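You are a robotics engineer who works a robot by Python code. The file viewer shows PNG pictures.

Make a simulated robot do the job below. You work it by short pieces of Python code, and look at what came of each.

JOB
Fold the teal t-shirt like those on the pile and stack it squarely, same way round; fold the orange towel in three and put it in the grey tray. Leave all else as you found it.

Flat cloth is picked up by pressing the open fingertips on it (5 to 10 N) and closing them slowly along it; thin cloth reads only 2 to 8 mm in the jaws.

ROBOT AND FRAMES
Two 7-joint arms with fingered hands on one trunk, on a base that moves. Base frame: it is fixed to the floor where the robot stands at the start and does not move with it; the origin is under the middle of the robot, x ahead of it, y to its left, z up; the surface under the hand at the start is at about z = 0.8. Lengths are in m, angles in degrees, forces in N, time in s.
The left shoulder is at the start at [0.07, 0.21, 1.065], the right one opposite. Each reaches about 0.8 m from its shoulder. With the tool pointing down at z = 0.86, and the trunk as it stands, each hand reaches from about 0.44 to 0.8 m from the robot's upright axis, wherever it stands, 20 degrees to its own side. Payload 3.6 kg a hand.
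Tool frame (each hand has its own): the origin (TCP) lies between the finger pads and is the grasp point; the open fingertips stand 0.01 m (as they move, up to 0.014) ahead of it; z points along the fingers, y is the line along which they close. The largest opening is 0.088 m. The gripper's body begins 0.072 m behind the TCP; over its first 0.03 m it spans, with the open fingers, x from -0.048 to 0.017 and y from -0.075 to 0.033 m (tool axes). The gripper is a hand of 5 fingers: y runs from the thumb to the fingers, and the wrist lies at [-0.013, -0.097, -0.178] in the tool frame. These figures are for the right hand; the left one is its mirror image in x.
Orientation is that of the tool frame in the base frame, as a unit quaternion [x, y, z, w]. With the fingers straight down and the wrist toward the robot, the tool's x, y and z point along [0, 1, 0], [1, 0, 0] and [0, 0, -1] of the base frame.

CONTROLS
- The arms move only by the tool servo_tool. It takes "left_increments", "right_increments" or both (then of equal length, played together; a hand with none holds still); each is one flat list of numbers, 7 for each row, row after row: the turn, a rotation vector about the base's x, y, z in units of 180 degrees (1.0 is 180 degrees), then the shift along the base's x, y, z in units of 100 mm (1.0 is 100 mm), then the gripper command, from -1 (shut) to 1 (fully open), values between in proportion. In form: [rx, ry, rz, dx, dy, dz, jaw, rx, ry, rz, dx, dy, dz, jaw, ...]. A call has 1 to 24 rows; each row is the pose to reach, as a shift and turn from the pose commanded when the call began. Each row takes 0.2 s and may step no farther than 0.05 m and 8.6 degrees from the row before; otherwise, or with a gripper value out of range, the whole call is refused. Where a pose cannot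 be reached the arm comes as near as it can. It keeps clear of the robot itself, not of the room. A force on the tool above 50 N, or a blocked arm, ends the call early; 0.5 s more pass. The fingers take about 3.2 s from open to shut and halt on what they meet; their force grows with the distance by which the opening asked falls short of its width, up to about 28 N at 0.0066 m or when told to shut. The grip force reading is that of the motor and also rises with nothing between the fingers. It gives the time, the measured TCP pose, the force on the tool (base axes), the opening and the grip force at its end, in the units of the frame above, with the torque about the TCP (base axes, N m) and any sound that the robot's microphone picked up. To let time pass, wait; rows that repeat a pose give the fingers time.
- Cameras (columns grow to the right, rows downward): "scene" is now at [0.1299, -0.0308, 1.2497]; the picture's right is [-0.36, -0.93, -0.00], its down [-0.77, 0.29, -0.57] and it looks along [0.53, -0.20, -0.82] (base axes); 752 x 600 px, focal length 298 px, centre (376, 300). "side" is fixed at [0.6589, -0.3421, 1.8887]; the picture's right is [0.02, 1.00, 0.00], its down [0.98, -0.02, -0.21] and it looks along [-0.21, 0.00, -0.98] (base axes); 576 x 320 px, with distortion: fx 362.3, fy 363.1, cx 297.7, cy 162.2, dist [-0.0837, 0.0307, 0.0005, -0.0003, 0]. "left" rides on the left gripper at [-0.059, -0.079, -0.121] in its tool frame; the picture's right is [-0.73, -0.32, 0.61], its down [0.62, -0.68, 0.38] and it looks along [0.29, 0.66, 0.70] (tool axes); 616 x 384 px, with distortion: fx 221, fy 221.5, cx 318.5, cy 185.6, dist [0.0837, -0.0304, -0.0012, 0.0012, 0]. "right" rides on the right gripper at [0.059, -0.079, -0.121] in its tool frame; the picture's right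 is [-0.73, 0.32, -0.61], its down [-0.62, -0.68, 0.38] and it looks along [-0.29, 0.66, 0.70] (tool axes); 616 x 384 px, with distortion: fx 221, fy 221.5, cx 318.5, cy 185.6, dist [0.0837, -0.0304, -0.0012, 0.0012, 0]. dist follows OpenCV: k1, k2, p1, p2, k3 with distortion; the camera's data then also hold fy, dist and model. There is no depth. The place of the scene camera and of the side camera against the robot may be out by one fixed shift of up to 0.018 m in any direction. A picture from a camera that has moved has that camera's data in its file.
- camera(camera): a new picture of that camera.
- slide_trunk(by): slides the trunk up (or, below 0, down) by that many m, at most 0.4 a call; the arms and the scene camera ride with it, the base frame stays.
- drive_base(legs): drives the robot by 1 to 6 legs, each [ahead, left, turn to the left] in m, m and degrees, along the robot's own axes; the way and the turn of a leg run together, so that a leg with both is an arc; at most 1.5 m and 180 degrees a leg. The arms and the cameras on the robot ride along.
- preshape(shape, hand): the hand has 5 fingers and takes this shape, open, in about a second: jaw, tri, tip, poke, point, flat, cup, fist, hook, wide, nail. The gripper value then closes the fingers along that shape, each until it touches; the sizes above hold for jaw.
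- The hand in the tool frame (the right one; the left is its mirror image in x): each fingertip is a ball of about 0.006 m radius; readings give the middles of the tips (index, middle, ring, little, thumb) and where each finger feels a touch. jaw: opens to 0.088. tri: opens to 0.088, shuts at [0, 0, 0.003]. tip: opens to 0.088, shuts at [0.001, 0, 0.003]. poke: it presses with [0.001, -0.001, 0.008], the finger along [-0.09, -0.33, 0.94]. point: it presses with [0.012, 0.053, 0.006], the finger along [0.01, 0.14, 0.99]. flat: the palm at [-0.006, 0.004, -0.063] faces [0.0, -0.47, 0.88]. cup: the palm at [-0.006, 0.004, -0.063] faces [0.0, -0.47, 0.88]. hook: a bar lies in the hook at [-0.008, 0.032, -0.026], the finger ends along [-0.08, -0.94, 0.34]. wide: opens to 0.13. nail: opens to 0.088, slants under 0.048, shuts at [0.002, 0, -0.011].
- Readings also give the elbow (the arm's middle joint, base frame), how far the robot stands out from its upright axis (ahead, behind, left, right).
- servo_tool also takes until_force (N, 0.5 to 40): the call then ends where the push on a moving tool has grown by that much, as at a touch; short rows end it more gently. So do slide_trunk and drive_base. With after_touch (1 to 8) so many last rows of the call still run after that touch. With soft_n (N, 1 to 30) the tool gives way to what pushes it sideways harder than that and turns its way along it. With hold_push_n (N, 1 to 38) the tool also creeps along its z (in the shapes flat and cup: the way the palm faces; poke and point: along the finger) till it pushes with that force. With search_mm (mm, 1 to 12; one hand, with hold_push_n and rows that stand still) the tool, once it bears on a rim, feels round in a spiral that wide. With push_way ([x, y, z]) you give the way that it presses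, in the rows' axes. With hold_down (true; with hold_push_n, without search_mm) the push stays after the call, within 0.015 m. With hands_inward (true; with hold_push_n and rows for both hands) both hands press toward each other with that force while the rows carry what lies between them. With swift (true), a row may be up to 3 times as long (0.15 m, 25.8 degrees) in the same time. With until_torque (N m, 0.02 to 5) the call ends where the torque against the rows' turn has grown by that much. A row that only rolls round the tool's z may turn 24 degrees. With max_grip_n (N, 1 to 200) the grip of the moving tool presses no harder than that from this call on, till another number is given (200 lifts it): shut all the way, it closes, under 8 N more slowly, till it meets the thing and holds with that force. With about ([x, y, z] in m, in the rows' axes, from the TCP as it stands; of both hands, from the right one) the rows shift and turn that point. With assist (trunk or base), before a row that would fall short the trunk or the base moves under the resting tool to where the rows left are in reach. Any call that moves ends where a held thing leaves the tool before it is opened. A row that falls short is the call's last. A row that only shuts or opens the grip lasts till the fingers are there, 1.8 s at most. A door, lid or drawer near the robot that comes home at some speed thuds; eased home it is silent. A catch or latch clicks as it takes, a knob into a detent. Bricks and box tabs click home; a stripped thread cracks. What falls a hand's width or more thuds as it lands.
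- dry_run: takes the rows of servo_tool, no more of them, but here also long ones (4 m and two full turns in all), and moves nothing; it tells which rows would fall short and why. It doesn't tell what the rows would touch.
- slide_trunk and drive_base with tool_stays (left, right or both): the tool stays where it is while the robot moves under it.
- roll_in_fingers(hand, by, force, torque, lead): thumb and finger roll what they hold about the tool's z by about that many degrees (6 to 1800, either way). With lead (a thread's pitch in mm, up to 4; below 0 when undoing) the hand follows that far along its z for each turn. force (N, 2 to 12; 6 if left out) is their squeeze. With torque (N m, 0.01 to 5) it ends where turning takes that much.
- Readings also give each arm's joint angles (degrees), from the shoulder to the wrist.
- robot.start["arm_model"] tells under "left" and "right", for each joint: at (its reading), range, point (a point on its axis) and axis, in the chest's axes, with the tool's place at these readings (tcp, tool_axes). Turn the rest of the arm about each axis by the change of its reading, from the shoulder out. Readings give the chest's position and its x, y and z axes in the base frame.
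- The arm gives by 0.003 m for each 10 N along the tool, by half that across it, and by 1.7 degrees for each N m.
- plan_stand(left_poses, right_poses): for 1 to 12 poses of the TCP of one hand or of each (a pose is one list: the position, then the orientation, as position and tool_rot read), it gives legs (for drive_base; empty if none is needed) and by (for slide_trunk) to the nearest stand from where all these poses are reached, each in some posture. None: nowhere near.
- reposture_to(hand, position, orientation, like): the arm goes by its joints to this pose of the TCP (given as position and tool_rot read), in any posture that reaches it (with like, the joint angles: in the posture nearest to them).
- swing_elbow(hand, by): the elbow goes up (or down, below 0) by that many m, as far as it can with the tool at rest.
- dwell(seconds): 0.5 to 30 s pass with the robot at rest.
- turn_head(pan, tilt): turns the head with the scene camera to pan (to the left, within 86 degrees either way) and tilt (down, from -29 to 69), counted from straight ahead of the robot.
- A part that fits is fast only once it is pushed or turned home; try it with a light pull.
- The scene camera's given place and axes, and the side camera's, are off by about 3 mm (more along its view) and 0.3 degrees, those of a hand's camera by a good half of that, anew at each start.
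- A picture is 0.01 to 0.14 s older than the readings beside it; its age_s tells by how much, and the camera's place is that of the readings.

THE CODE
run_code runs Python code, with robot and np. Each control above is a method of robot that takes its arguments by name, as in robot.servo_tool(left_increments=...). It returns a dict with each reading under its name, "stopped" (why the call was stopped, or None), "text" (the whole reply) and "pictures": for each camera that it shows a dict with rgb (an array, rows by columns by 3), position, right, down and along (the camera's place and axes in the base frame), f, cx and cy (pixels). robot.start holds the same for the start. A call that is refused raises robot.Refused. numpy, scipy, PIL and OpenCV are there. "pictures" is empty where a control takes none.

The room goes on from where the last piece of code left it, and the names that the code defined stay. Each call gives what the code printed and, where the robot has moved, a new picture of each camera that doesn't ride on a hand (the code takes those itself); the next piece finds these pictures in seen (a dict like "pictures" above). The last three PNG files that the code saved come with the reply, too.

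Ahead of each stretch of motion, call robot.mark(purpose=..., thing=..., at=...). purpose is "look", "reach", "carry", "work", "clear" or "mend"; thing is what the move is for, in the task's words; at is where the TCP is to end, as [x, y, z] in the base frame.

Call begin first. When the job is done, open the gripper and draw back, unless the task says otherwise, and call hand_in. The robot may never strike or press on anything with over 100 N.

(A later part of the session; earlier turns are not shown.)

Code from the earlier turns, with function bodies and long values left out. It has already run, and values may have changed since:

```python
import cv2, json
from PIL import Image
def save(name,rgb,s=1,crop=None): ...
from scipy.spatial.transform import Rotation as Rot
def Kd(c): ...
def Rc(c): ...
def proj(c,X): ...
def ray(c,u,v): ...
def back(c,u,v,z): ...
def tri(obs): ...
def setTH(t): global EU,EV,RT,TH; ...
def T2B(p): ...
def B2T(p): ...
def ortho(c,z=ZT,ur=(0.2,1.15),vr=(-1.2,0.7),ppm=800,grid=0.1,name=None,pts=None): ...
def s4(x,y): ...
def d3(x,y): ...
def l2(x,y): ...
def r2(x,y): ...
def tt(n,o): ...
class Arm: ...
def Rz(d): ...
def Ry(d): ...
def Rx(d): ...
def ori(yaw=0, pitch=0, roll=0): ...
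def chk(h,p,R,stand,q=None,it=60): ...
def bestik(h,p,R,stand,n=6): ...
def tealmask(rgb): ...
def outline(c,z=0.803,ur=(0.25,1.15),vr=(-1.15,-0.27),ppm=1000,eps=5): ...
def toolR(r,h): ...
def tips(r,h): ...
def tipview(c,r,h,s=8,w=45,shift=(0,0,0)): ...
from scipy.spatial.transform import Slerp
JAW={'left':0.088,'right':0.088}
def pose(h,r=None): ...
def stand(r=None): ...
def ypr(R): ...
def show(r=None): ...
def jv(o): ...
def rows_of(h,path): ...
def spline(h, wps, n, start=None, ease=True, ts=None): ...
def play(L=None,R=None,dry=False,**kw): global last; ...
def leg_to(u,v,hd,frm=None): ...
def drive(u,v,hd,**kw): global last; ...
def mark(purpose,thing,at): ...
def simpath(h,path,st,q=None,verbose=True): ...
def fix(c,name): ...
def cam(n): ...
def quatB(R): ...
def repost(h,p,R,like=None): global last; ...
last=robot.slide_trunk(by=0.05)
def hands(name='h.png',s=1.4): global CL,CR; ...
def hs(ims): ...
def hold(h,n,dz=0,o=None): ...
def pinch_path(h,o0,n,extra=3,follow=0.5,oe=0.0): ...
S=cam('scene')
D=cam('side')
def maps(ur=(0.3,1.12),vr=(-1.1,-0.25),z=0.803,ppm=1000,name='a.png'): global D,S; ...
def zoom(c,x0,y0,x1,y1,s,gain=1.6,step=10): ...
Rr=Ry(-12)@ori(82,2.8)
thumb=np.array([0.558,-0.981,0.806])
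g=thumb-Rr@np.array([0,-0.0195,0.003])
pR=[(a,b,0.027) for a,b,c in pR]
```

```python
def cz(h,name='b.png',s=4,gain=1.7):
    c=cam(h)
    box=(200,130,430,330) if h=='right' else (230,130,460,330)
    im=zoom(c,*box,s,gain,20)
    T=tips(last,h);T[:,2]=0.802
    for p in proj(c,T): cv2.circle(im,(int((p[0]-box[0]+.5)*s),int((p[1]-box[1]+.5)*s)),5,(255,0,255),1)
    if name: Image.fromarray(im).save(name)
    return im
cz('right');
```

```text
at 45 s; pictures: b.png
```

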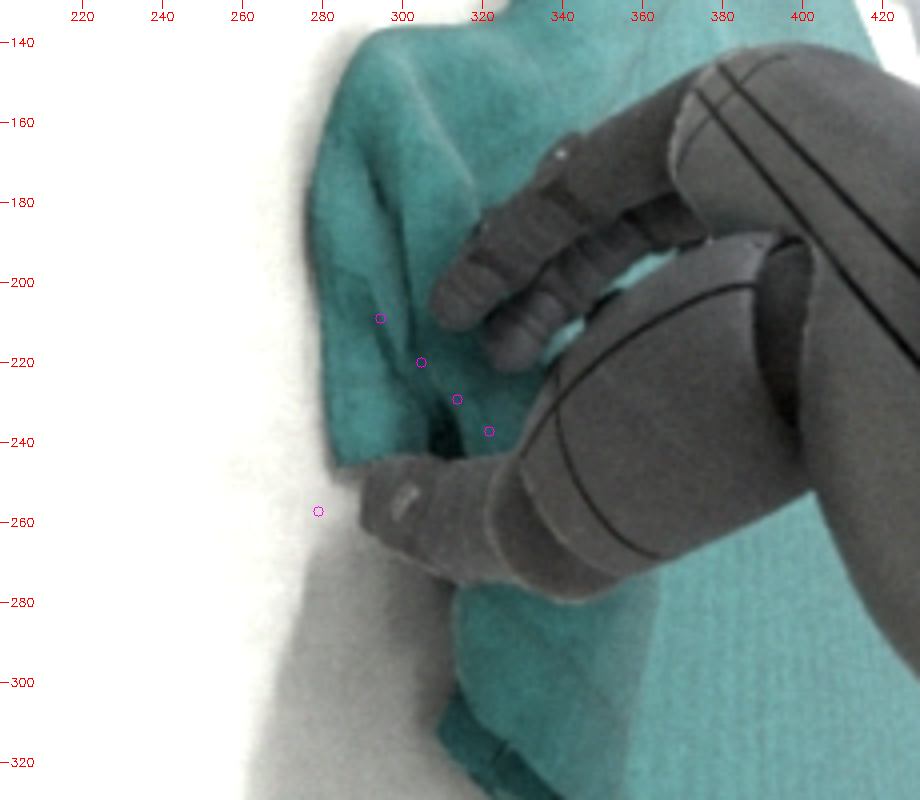

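```python
p,R=pose('right');R=Ry(-12)@ori(82,2.0)
t=np.array([0.556,-0.968,0.8135])
play(None,[(p+(t-p)*f,R,0.027) for f in ([0.7,0.7,0.3],[1,1,0.7],[1,1,1],[1,1,1])],hold_push_n=6)
print(B2T(tips(last,'right')).round(4))
a=cz('right',None)
play(None,pinch_path('right',0.027,6,extra=3,follow=0.0),hold_push_n=6)
print(last['right_fingertips'])
Image.fromarray(hs([a,cz('right',None)])).save('b.png')
```

```text
t 46.3 stopped: None stand [-0.009 -0.717 -1.63   0.05 ]
  left [ 0.6808 -0.4915  0.8324] [-0.  -9.9  0.1] F [-0.   0.6 -0.4] open 0.0401 grip 0.0 q [  89   30 -108   56   85  -50   32] elb [ 0.35 -0.38  1.1 ]
  right [ 0.5566 -0.9657  0.8131] [ 82.7   4.2 -12. ] F [0.4 0.4 9.3] open 0.0261 grip 0.0 q [ 70  53 -84  79 118 -51 -79] elb [ 0.25 -1.16  1.05]
[[ 0.5548 -0.9464  0.8109]
 [ 0.5685 -0.948   0.8133]
 [ 0.5811 -0.949   0.8192]
 [ 0.5925 -0.9505  0.832 ]
 [ 0.5548 -0.9857  0.8084]]
t 47.7 stopped: stopped in row 3 (right hand): the held thing left the tool; the commanded pose is now the measured one stand [-0.009 -0.717 -1.63   0.05 ]
  left [ 0.6815 -0.492   0.8321] [  0. -10.  -0.] F [-0.2 -0.2  0.4] open 0.0401 grip 0.0 q [  89   30 -108   56   85  -50   32] elb [ 0.35 -0.38  1.1 ]
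  right [ 0.5567 -0.9666  0.8129] [ 82.7   4.1 -11.9] F [0.7 1.1 4.1] open 0.0087 grip 23.5 q [ 70  53 -84  79 118 -51 -79] elb [ 0.25 -1.16  1.05]
[[0.005, 0.0093, 0.0021], [-0.0091, 0.0073, 0.002], [-0.0228, 0.0089, -0.0002], [-0.0357, 0.0102, -0.0101], [0.0008, 0.0016, -0.0024]]
at 48 s; pictures: scene, side, b.png
```

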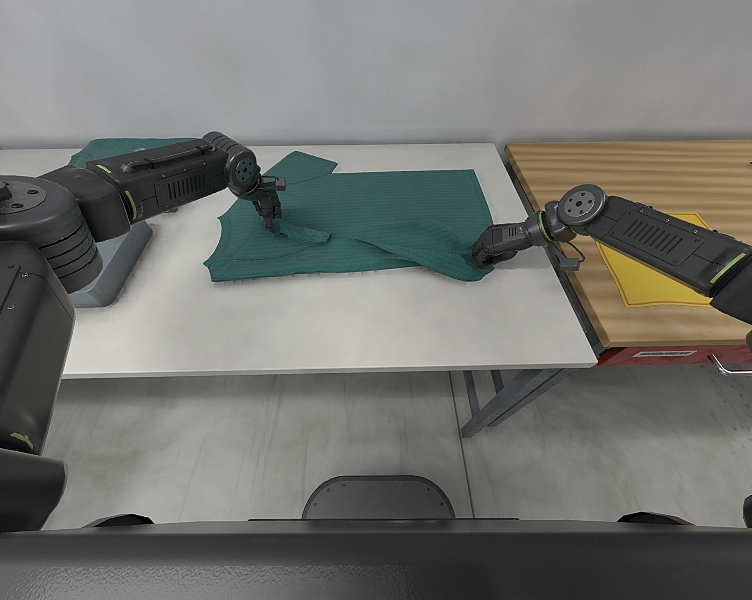

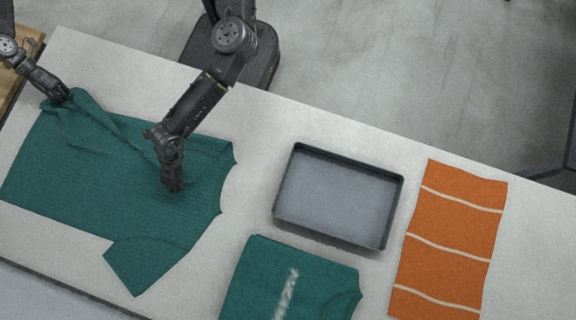

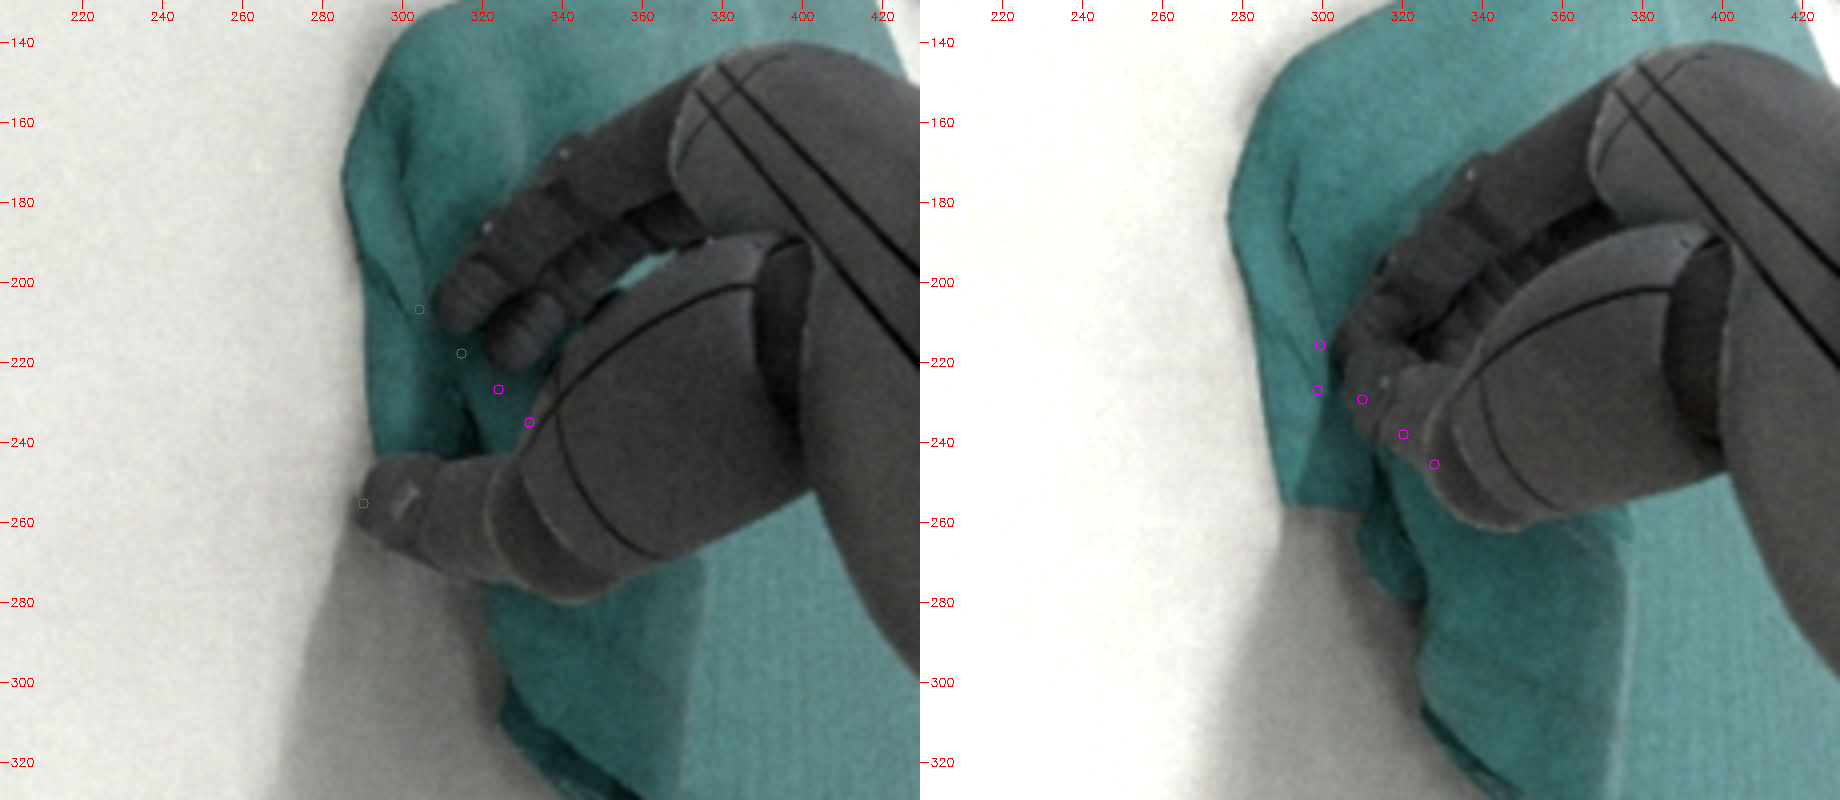

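```python
CR=cam('right');c=B2T(back(CR,290.5,256,0.802));print('corner',c)
JAW['right']=0.0087
p,R=pose('right')
Rr=ori(80,15);tho=np.array([0,-0.0285,0.003])
th=np.array([c[0]+0.001,c[1]+0.012,0.819]);g=th-Rr@tho
mark('mend','teal t-shirt',g)
path=spline('right',[(p+[0,0,0.02],R,0.045),(g+[0,0,0.008],Rr,0.045),(g,Rr,0.045)],10,ts=[0,0.3,0.8,1])
play(None,[(a,b,0.045) for a,b,c_ in path])
print(B2T(tips(last,'right')).round(4));cz('right');
```

```text
corner [ 0.55587603 -0.98688951  0.802     ]
t 51.1 stopped: None stand [-0.009 -0.717 -1.63   0.05 ]
  left [ 0.6817 -0.4919  0.8319] [  0. -10.  -0.] F [-0.3 -0.   0.2] open 0.0401 grip 0.0 q [  89   31 -108   56   85  -50   32] elb [ 0.35 -0.38  1.1 ]
  right [ 0.5618 -0.9486  0.8284] [80.2 14.9 -0.2] F [ 0.9 -0.6 -0.3] open 0.0448 grip 0.0 q [ 68  48 -78  66 130 -63 -82] elb [ 0.26 -1.14  1.03]
[[ 0.5616 -0.9188  0.833 ]
 [ 0.5753 -0.923   0.8325]
 [ 0.5896 -0.9251  0.8358]
 [ 0.6019 -0.929   0.8459]
 [ 0.5578 -0.9757  0.8196]]
at 51 s; pictures: scene, side, b.png
```

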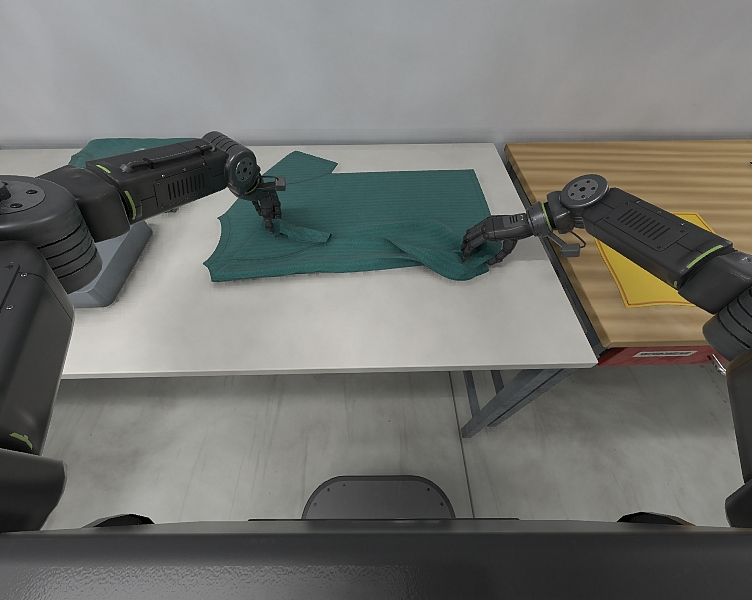

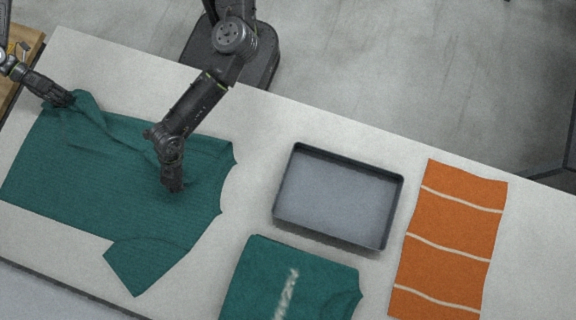

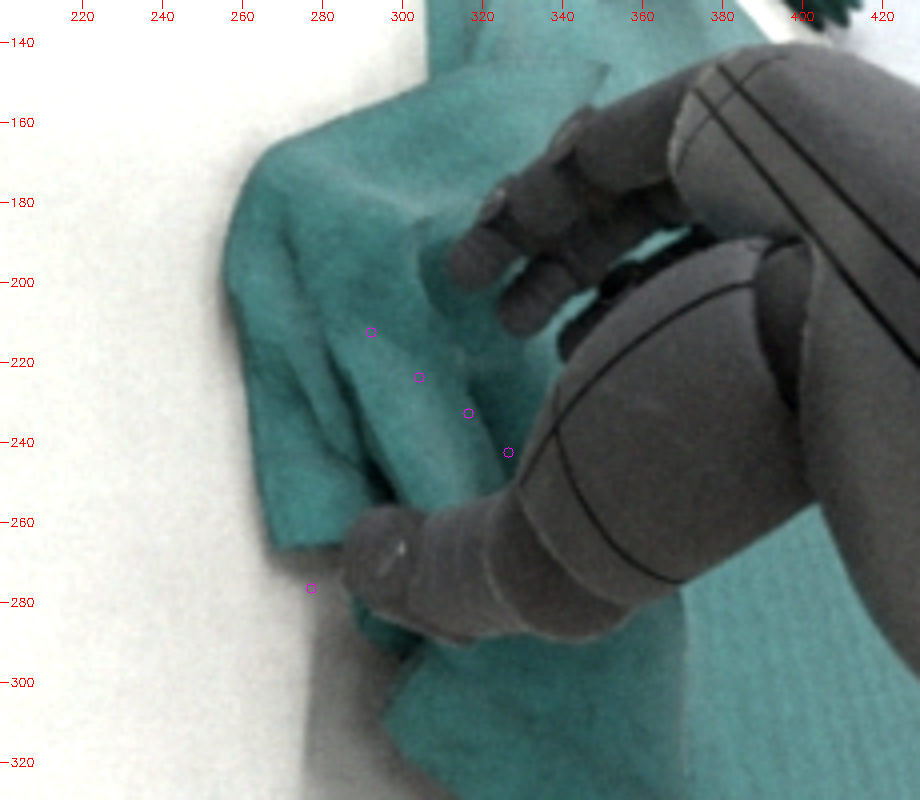

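```python
CR=cam('right');c=B2T(back(CR,268,267,0.803));t=B2T(back(CR,278,257,0.803));print('corner',c,t)
p,R=pose('right');th0=B2T(tips(last,'right'))[4]
d=np.array([t[0],t[1],0.809])-th0
play(None,[(p+d*f,R,0.045) for f in ([0.6,0.6,0.1],[1,1,0.4],[1,1,1],[1,1,1],[1,1,1])],hold_push_n=4,push_way=[0,0,-1])
print(B2T(tips(last,'right')).round(4));a=cz('right',None)
p,R=pose('right');th0=B2T(tips(last,'right'))[4]
d=np.array([0.475,-1.008,th0[2]])-th0
mark('mend','teal t-shirt',p+d)
play(None,spline('right',[(p+d,R,0.045)],10),hold_push_n=4,push_way=[0,0,-1])
print(B2T(tips(last,'right')).round(4))
Image.fromarray(hs([a,cz('right',None)])).save('b.png');maps()
```

```text
corner [ 0.54921336 -0.97288735  0.803     ] [ 0.5550345  -0.96348794  0.803     ]
t 52.9 stopped: None stand [-0.009 -0.717 -1.63   0.05 ]
  left [ 0.6811 -0.4917  0.8321] [  0. -10.  -0.] F [ 0.3  0.  -0.1] open 0.0401 grip 0.2 q [  89   30 -108   56   85  -50   32] elb [ 0.35 -0.38  1.1 ]
  right [ 0.5592 -0.9367  0.8195] [80.2 14.5 -0.4] F [ 0.5 -1.9  8.9] open 0.0453 grip 0.0 q [ 67  47 -78  67 129 -61 -81] elb [ 0.27 -1.14  1.03]
[[ 0.559  -0.9068  0.8239]
 [ 0.5728 -0.911   0.8234]
 [ 0.587  -0.9131  0.8268]
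 [ 0.5993 -0.917   0.837 ]
 [ 0.5561 -0.9641  0.8096]]
t 55.4 stopped: None stand [-0.009 -0.717 -1.63   0.05 ]
  left [ 0.6815 -0.4918  0.832 ] [  0. -10.  -0.] F [0.5 0.2 0.3] open 0.0401 grip 0.1 q [  89   30 -108   56   85  -50   32] elb [ 0.35 -0.38  1.1 ]
  right [ 0.4787 -0.9795  0.8175] [80.3 14.7 -0.4] F [2.2 0.7 4.1] open 0.0446 grip 0.0 q [ 59  64 -75  87 130 -57 -81] elb [ 0.19 -1.2   1.04]
   right_touch [None, None, None, None, [0.0029, -0.0309, 0.01]]
[[ 0.4785 -0.9496  0.822 ]
 [ 0.4922 -0.9538  0.8215]
 [ 0.5065 -0.9559  0.8249]
 [ 0.5187 -0.9598  0.8351]
 [ 0.4757 -1.0062  0.8089]]
at 55 s; pictures: scene, side, b.png, a.png
```

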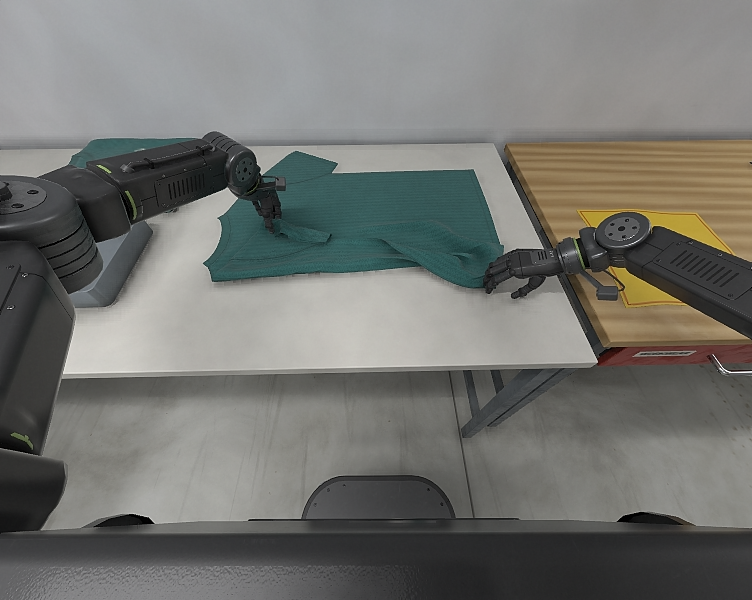

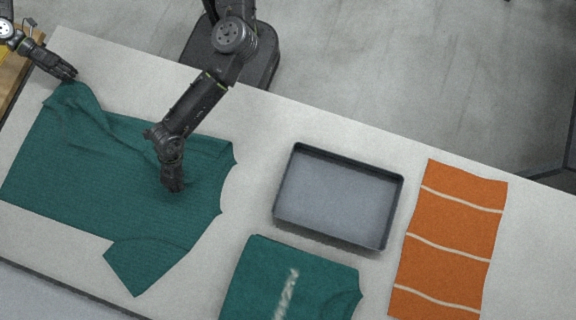

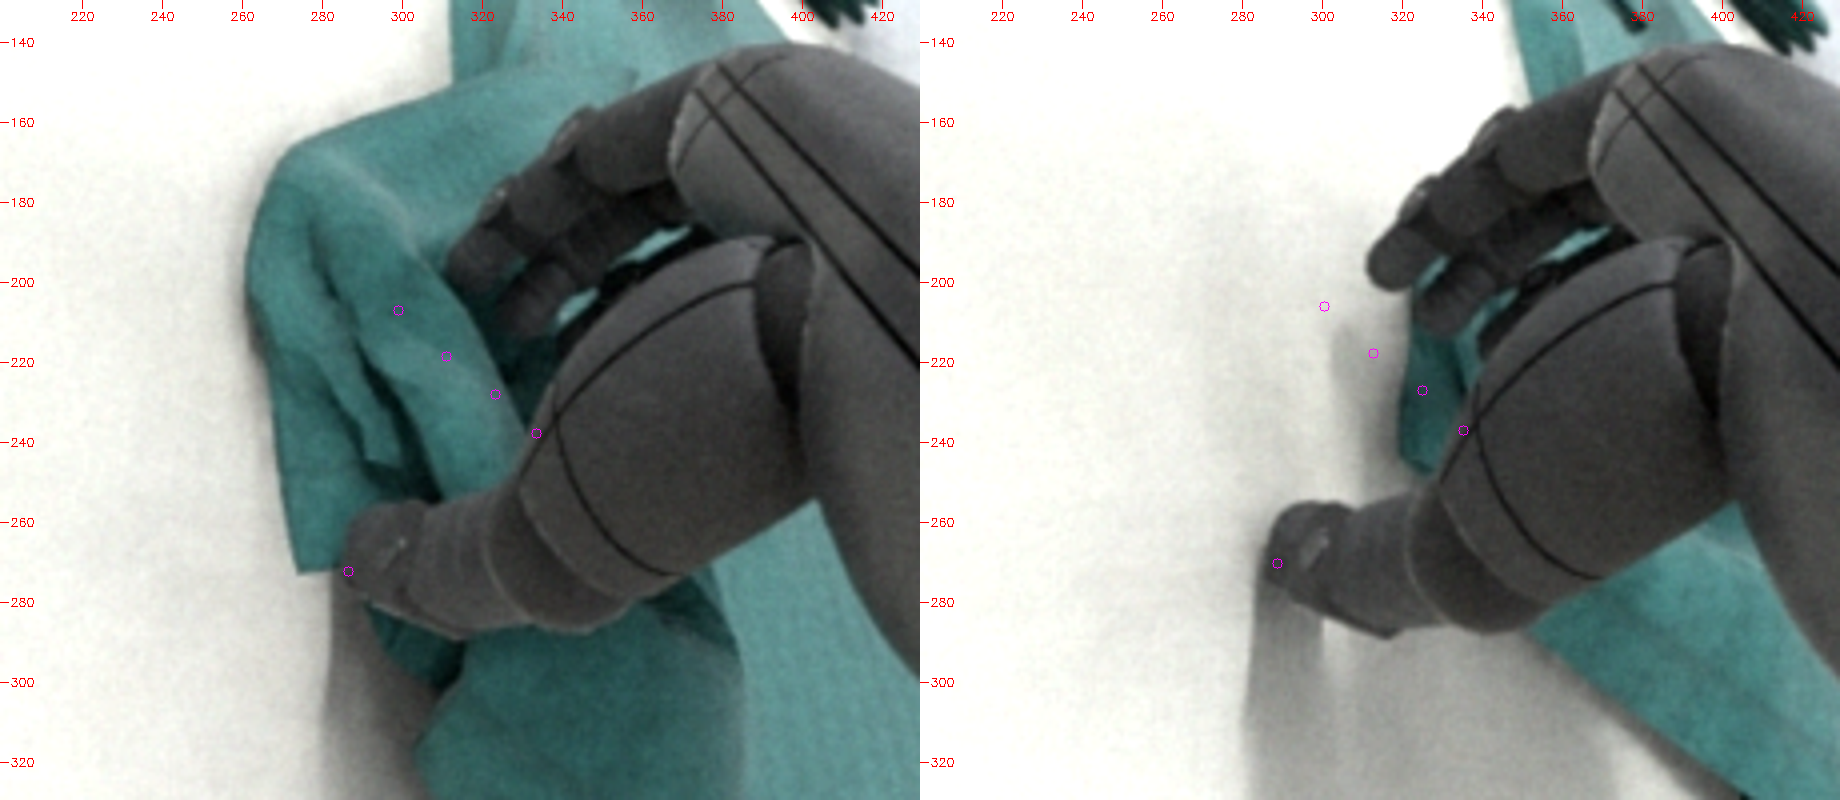

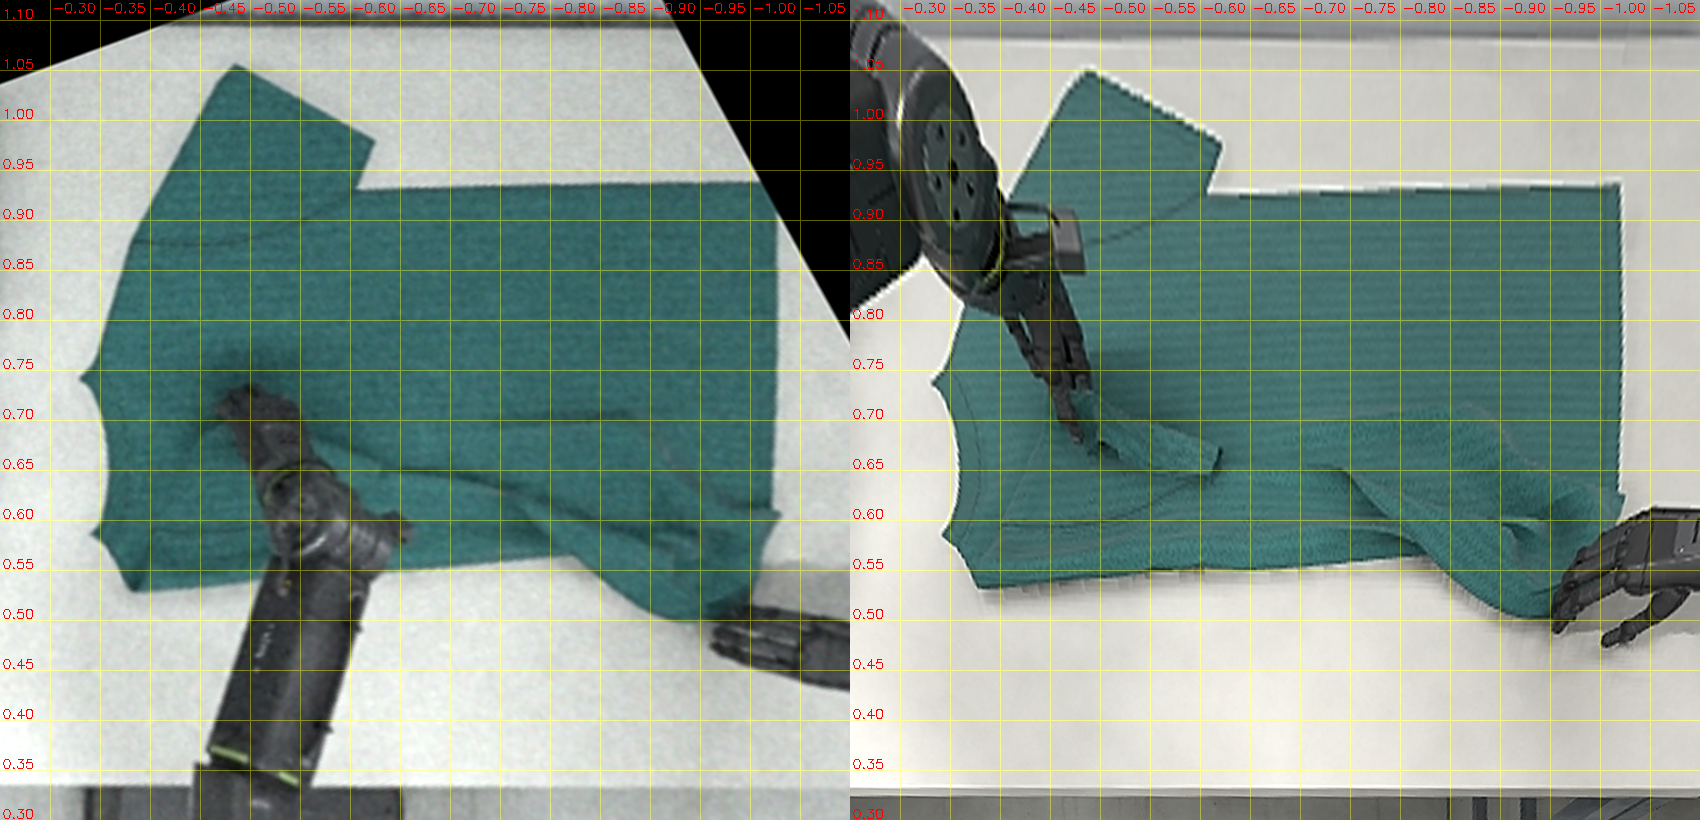

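```python
mark('mend','teal t-shirt',[0.53,-0.97,0.86])
play(None,spline('right',[([0.49,-0.98,0.845],ori(80,10),0.045),([0.535,-0.975,0.862],ori(78,3),0.045)],6))
a=cz('right',None);S=cam('scene');CR=cam('right')
Image.fromarray(hs([a,zoom(S,420,215,520,305,9)])).save('b.png')
ortho(CR,0.805,(0.45,0.7),(-1.06,-0.78),3500,0.025,'a.png');
```

```text
t 57.1 stopped: None stand [-0.009 -0.717 -1.63   0.05 ]
  left [ 0.6818 -0.4919  0.8318] [  0. -10.  -0.] F [0.3 0.3 0.2] open 0.0401 grip 0.0 q [  89   31 -108   56   85  -50   33] elb [ 0.35 -0.38  1.1 ]
  right [ 0.5334 -0.9753  0.8606] [77.8  3.4  0.4] F [ 0.5 -0.9 -1.2] open 0.0455 grip 0.1 q [ 72  55 -77  80 116 -65 -64] elb [ 0.24 -1.17  1.06]
at 57 s; pictures: scene, side, b.png, a.png
```

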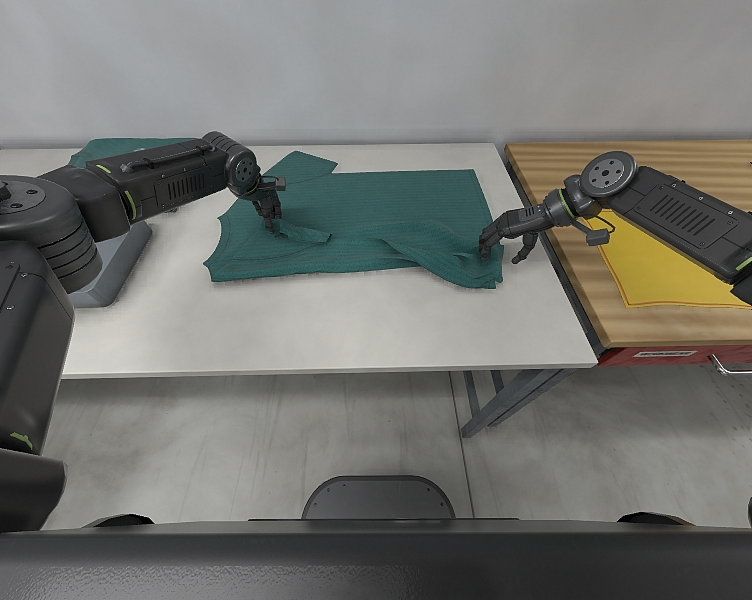

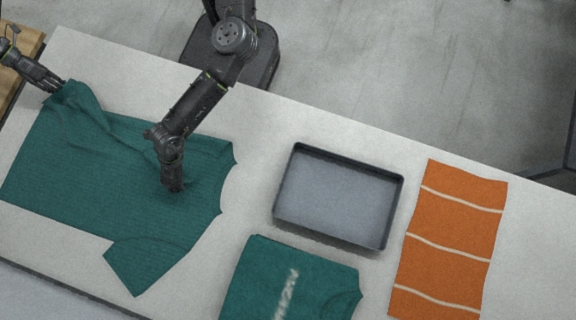

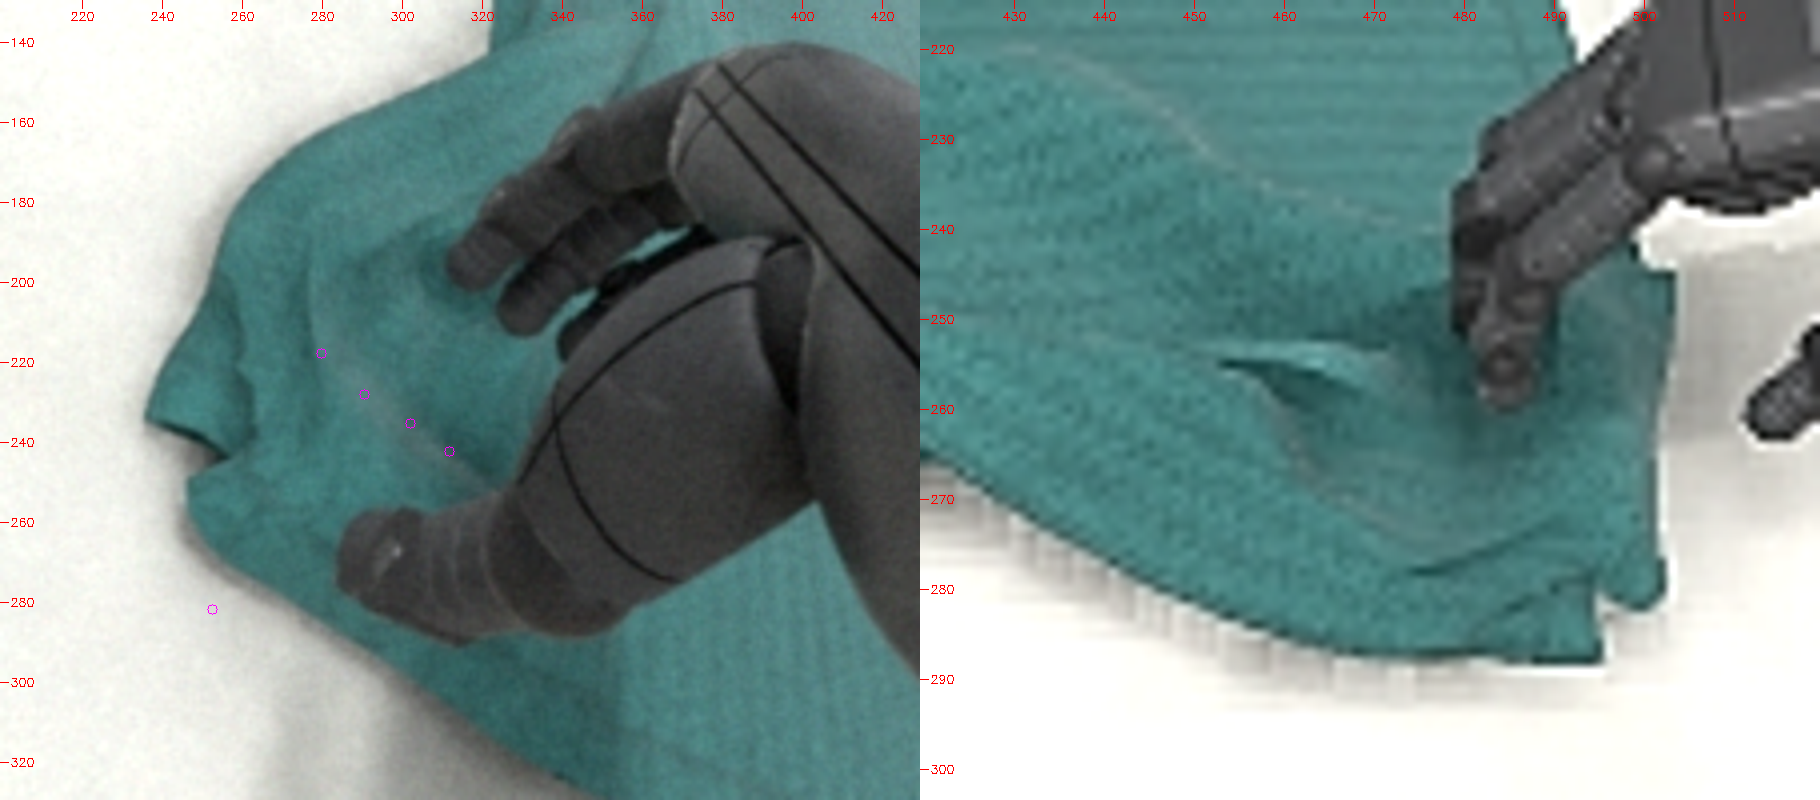

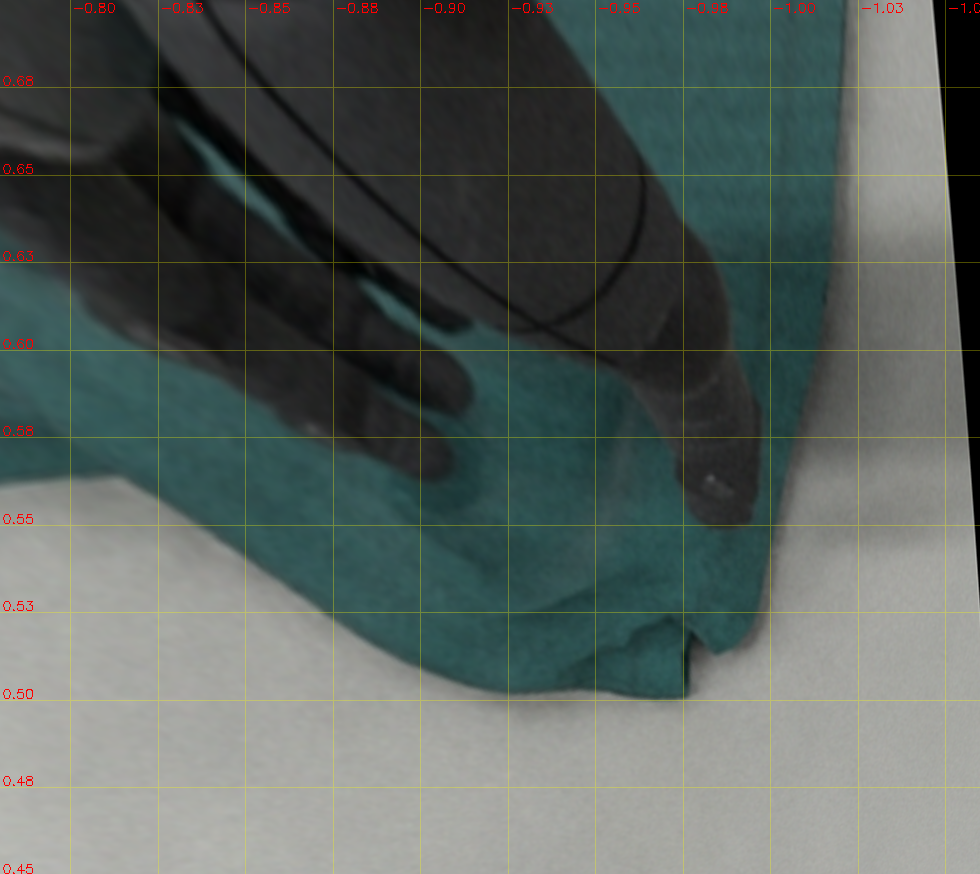

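```python
Rr=Ry(-6)@ori(80,3.0);tho=np.array([0,-0.0285,0.003])
g=np.array([0.511,-0.966,0.808])-Rr@tho
mark('mend','teal t-shirt',g)
play(None,spline('right',[(g+[0,0,0.02],Rr,0.045),(g+[0,0,0.007],Rr,0.045)],6))
print(B2T(tips(last,'right')).round(4))
play(None,hold('right',4,-0.004),hold_push_n=7)
print(B2T(tips(last,'right')).round(4));a=cz('right');
```

```text
t 58.9 stopped: None stand [-0.009 -0.717 -1.63   0.05 ]
  left [ 0.6816 -0.492   0.8319] [  0. -10.  -0.] F [0.6 0.7 0. ] open 0.0401 grip 0.0 q [  89   30 -108   56   85  -50   32] elb [ 0.35 -0.38  1.1 ]
  right [ 0.5159 -0.9383  0.8195] [80.2  4.1 -6.1] F [ 0.5  0.2 -0.1] open 0.0455 grip 0.0 q [ 68  56 -80  90 111 -52 -64] elb [ 0.23 -1.17  1.04]
[[ 0.5161 -0.9081  0.818 ]
 [ 0.5298 -0.9125  0.8193]
 [ 0.5437 -0.914   0.824 ]
 [ 0.5552 -0.916   0.8355]
 [ 0.5107 -0.9676  0.8159]]
t 60.3 stopped: None stand [-0.009 -0.717 -1.63   0.05 ]
  left [ 0.6808 -0.4917  0.8322] [-0.  -9.9  0.1] F [0.  0.2 0. ] open 0.0401 grip 0.1 q [  89   30 -108   55   85  -50   32] elb [ 0.35 -0.39  1.1 ]
  right [ 0.5163 -0.9383  0.814 ] [80.1  3.6 -6.3] F [-1.6 -0.7  9.8] open 0.0458 grip 0.1 q [ 67  56 -80  90 110 -52 -64] elb [ 0.23 -1.17  1.04]
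[[ 0.5166 -0.9081  0.8122]
 [ 0.5303 -0.9125  0.8135]
 [ 0.5442 -0.914   0.8183]
 [ 0.5557 -0.9159  0.8298]
 [ 0.5117 -0.967   0.8093]]
at 60 s; pictures: scene, side, b.png
```

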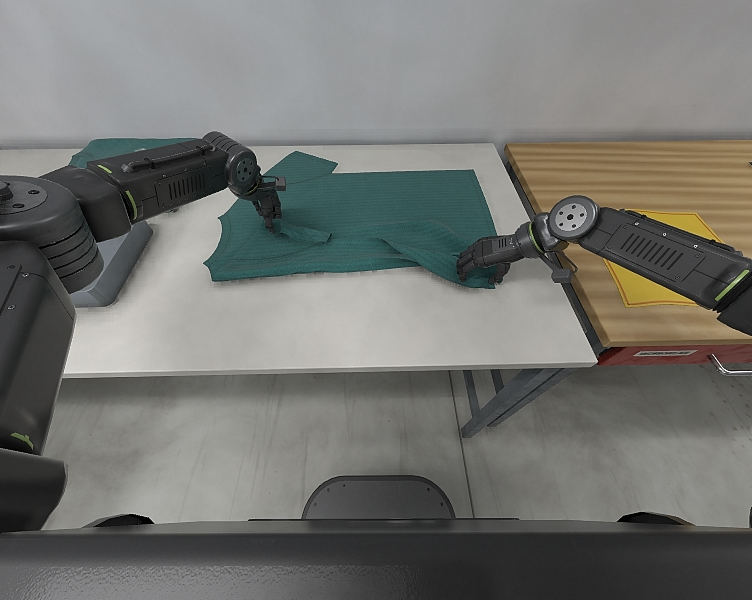

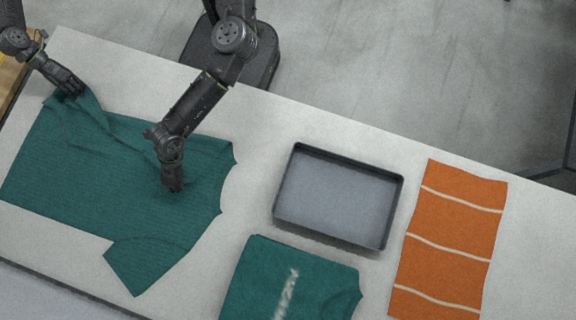

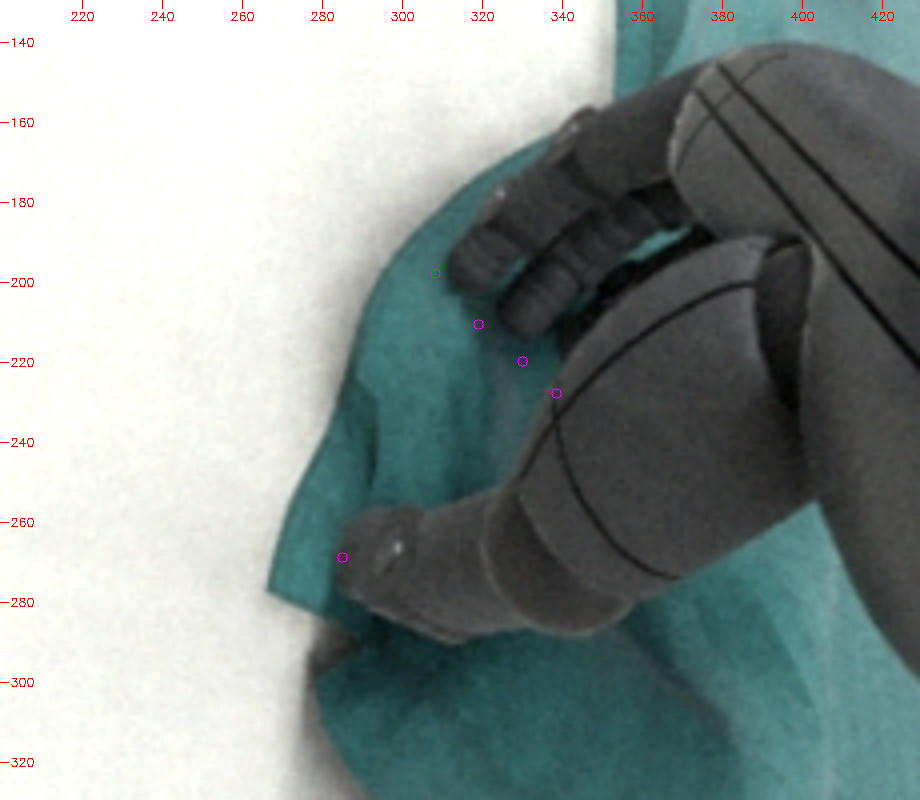

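```python
p,R=pose('right');R2=Ry(-5)@ori(80,0.3)
path=[(p+[0,0,-0.0005*(i+1)],Slerp([0,1],Rot.from_matrix([R,R2]))(min(1,(i+1)/2)).as_matrix(),0.045) for i in range(3)]
path+=[(p+[0,0,-0.0015],R2,max(0,0.045-0.0041*(i+1))) for i in range(14)]
play(None,path,hold_push_n=7,max_grip_n=14)
print(last['right_fingertips']);cz('right');
```

```text
t 66.1 stopped: None stand [-0.009 -0.717 -1.63   0.05 ]
  left [ 0.6813 -0.4916  0.832 ] [ 0.  -9.9  0.1] F [-0.3  0.2 -0.2] open 0.0401 grip 0.0 q [  89   30 -108   56   85  -50   32] elb [ 0.35 -0.38  1.1 ]
  right [ 0.5172 -0.9372  0.8108] [80.   1.8 -4.9] F [1.3 0.5 7.2] open 0.0092 grip 13.9 q [ 68  55 -81  88 108 -53 -62] elb [ 0.24 -1.17  1.04]
[[0.0051, 0.0103, 0.0019], [-0.0098, 0.0105, 0.003], [-0.0237, 0.0079, 0.0], [-0.0363, 0.0097, -0.0096], [0.001, -0.0031, -0.0006]]
at 66 s; pictures: scene, side, b.png
```

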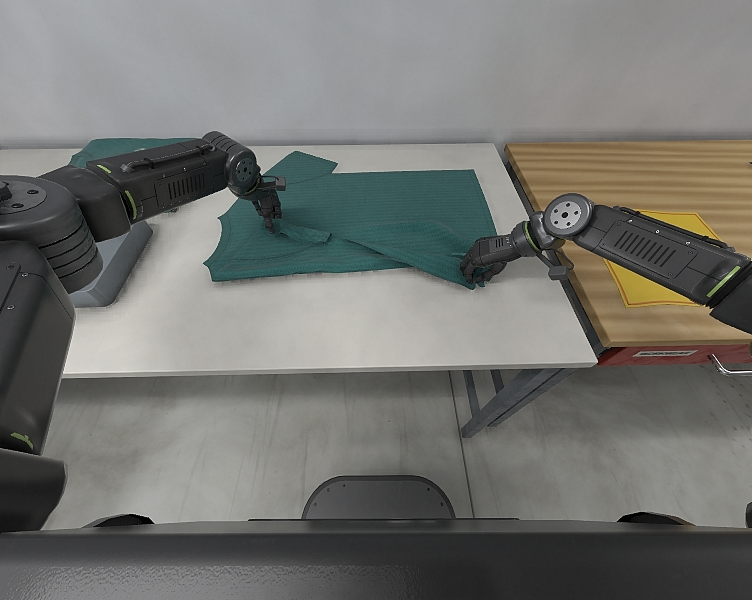

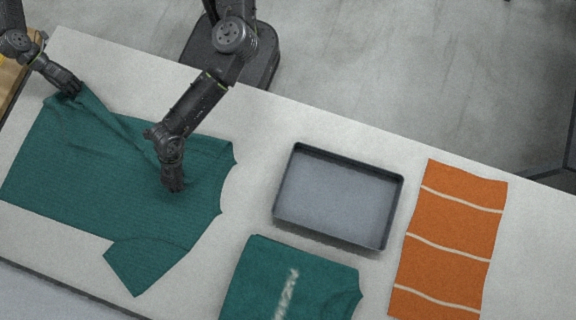

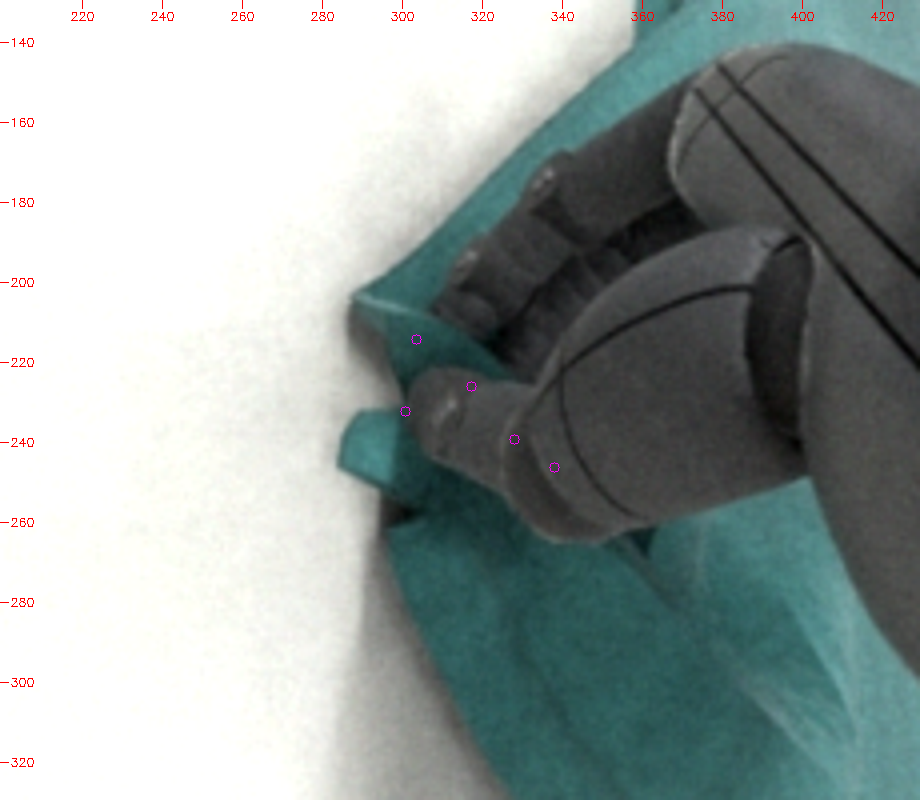

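```python
mark('work','teal t-shirt',[0.552,-0.958,0.895])
JAW['right']=0
pR=spline('right',[([0.512,-0.944,0.845],Ry(-2)@ori(80,0),0),([0.548,-0.958,0.893],Ry(12)@ori(78,-5),0)],10)
r=play(None,pR,dry=True)
play(None,pR);hands();maps()
```

```text
every row is in reach
right fingertips at the last pose, as now bent (base frame): [[0.186, -1.077, 0.887], [0.198, -1.083, 0.883], [0.209, -1.094, 0.884], [0.222, -1.099, 0.891], [0.183, -1.09, 0.89]]
t 68.7 stopped: None stand [-0.009 -0.717 -1.63   0.051]
  left [ 0.6819 -0.4918  0.832 ] [ 0.  -9.9  0.1] F [ 0.3  0.2 -0.1] open 0.0401 grip 0.2 q [  89   31 -108   56   85  -50   33] elb [ 0.35 -0.38  1.1 ]
  right [ 0.5475 -0.9591  0.8896] [79.9 -7.4 12.2] F [-0.2  0.2 -0.7] open 0.0086 grip 13.7 q [ 86  42 -90  64 120 -80 -58] elb [ 0.3  -1.12  1.1 ]
at 69 s; pictures: scene, side, h.png, a.png
```

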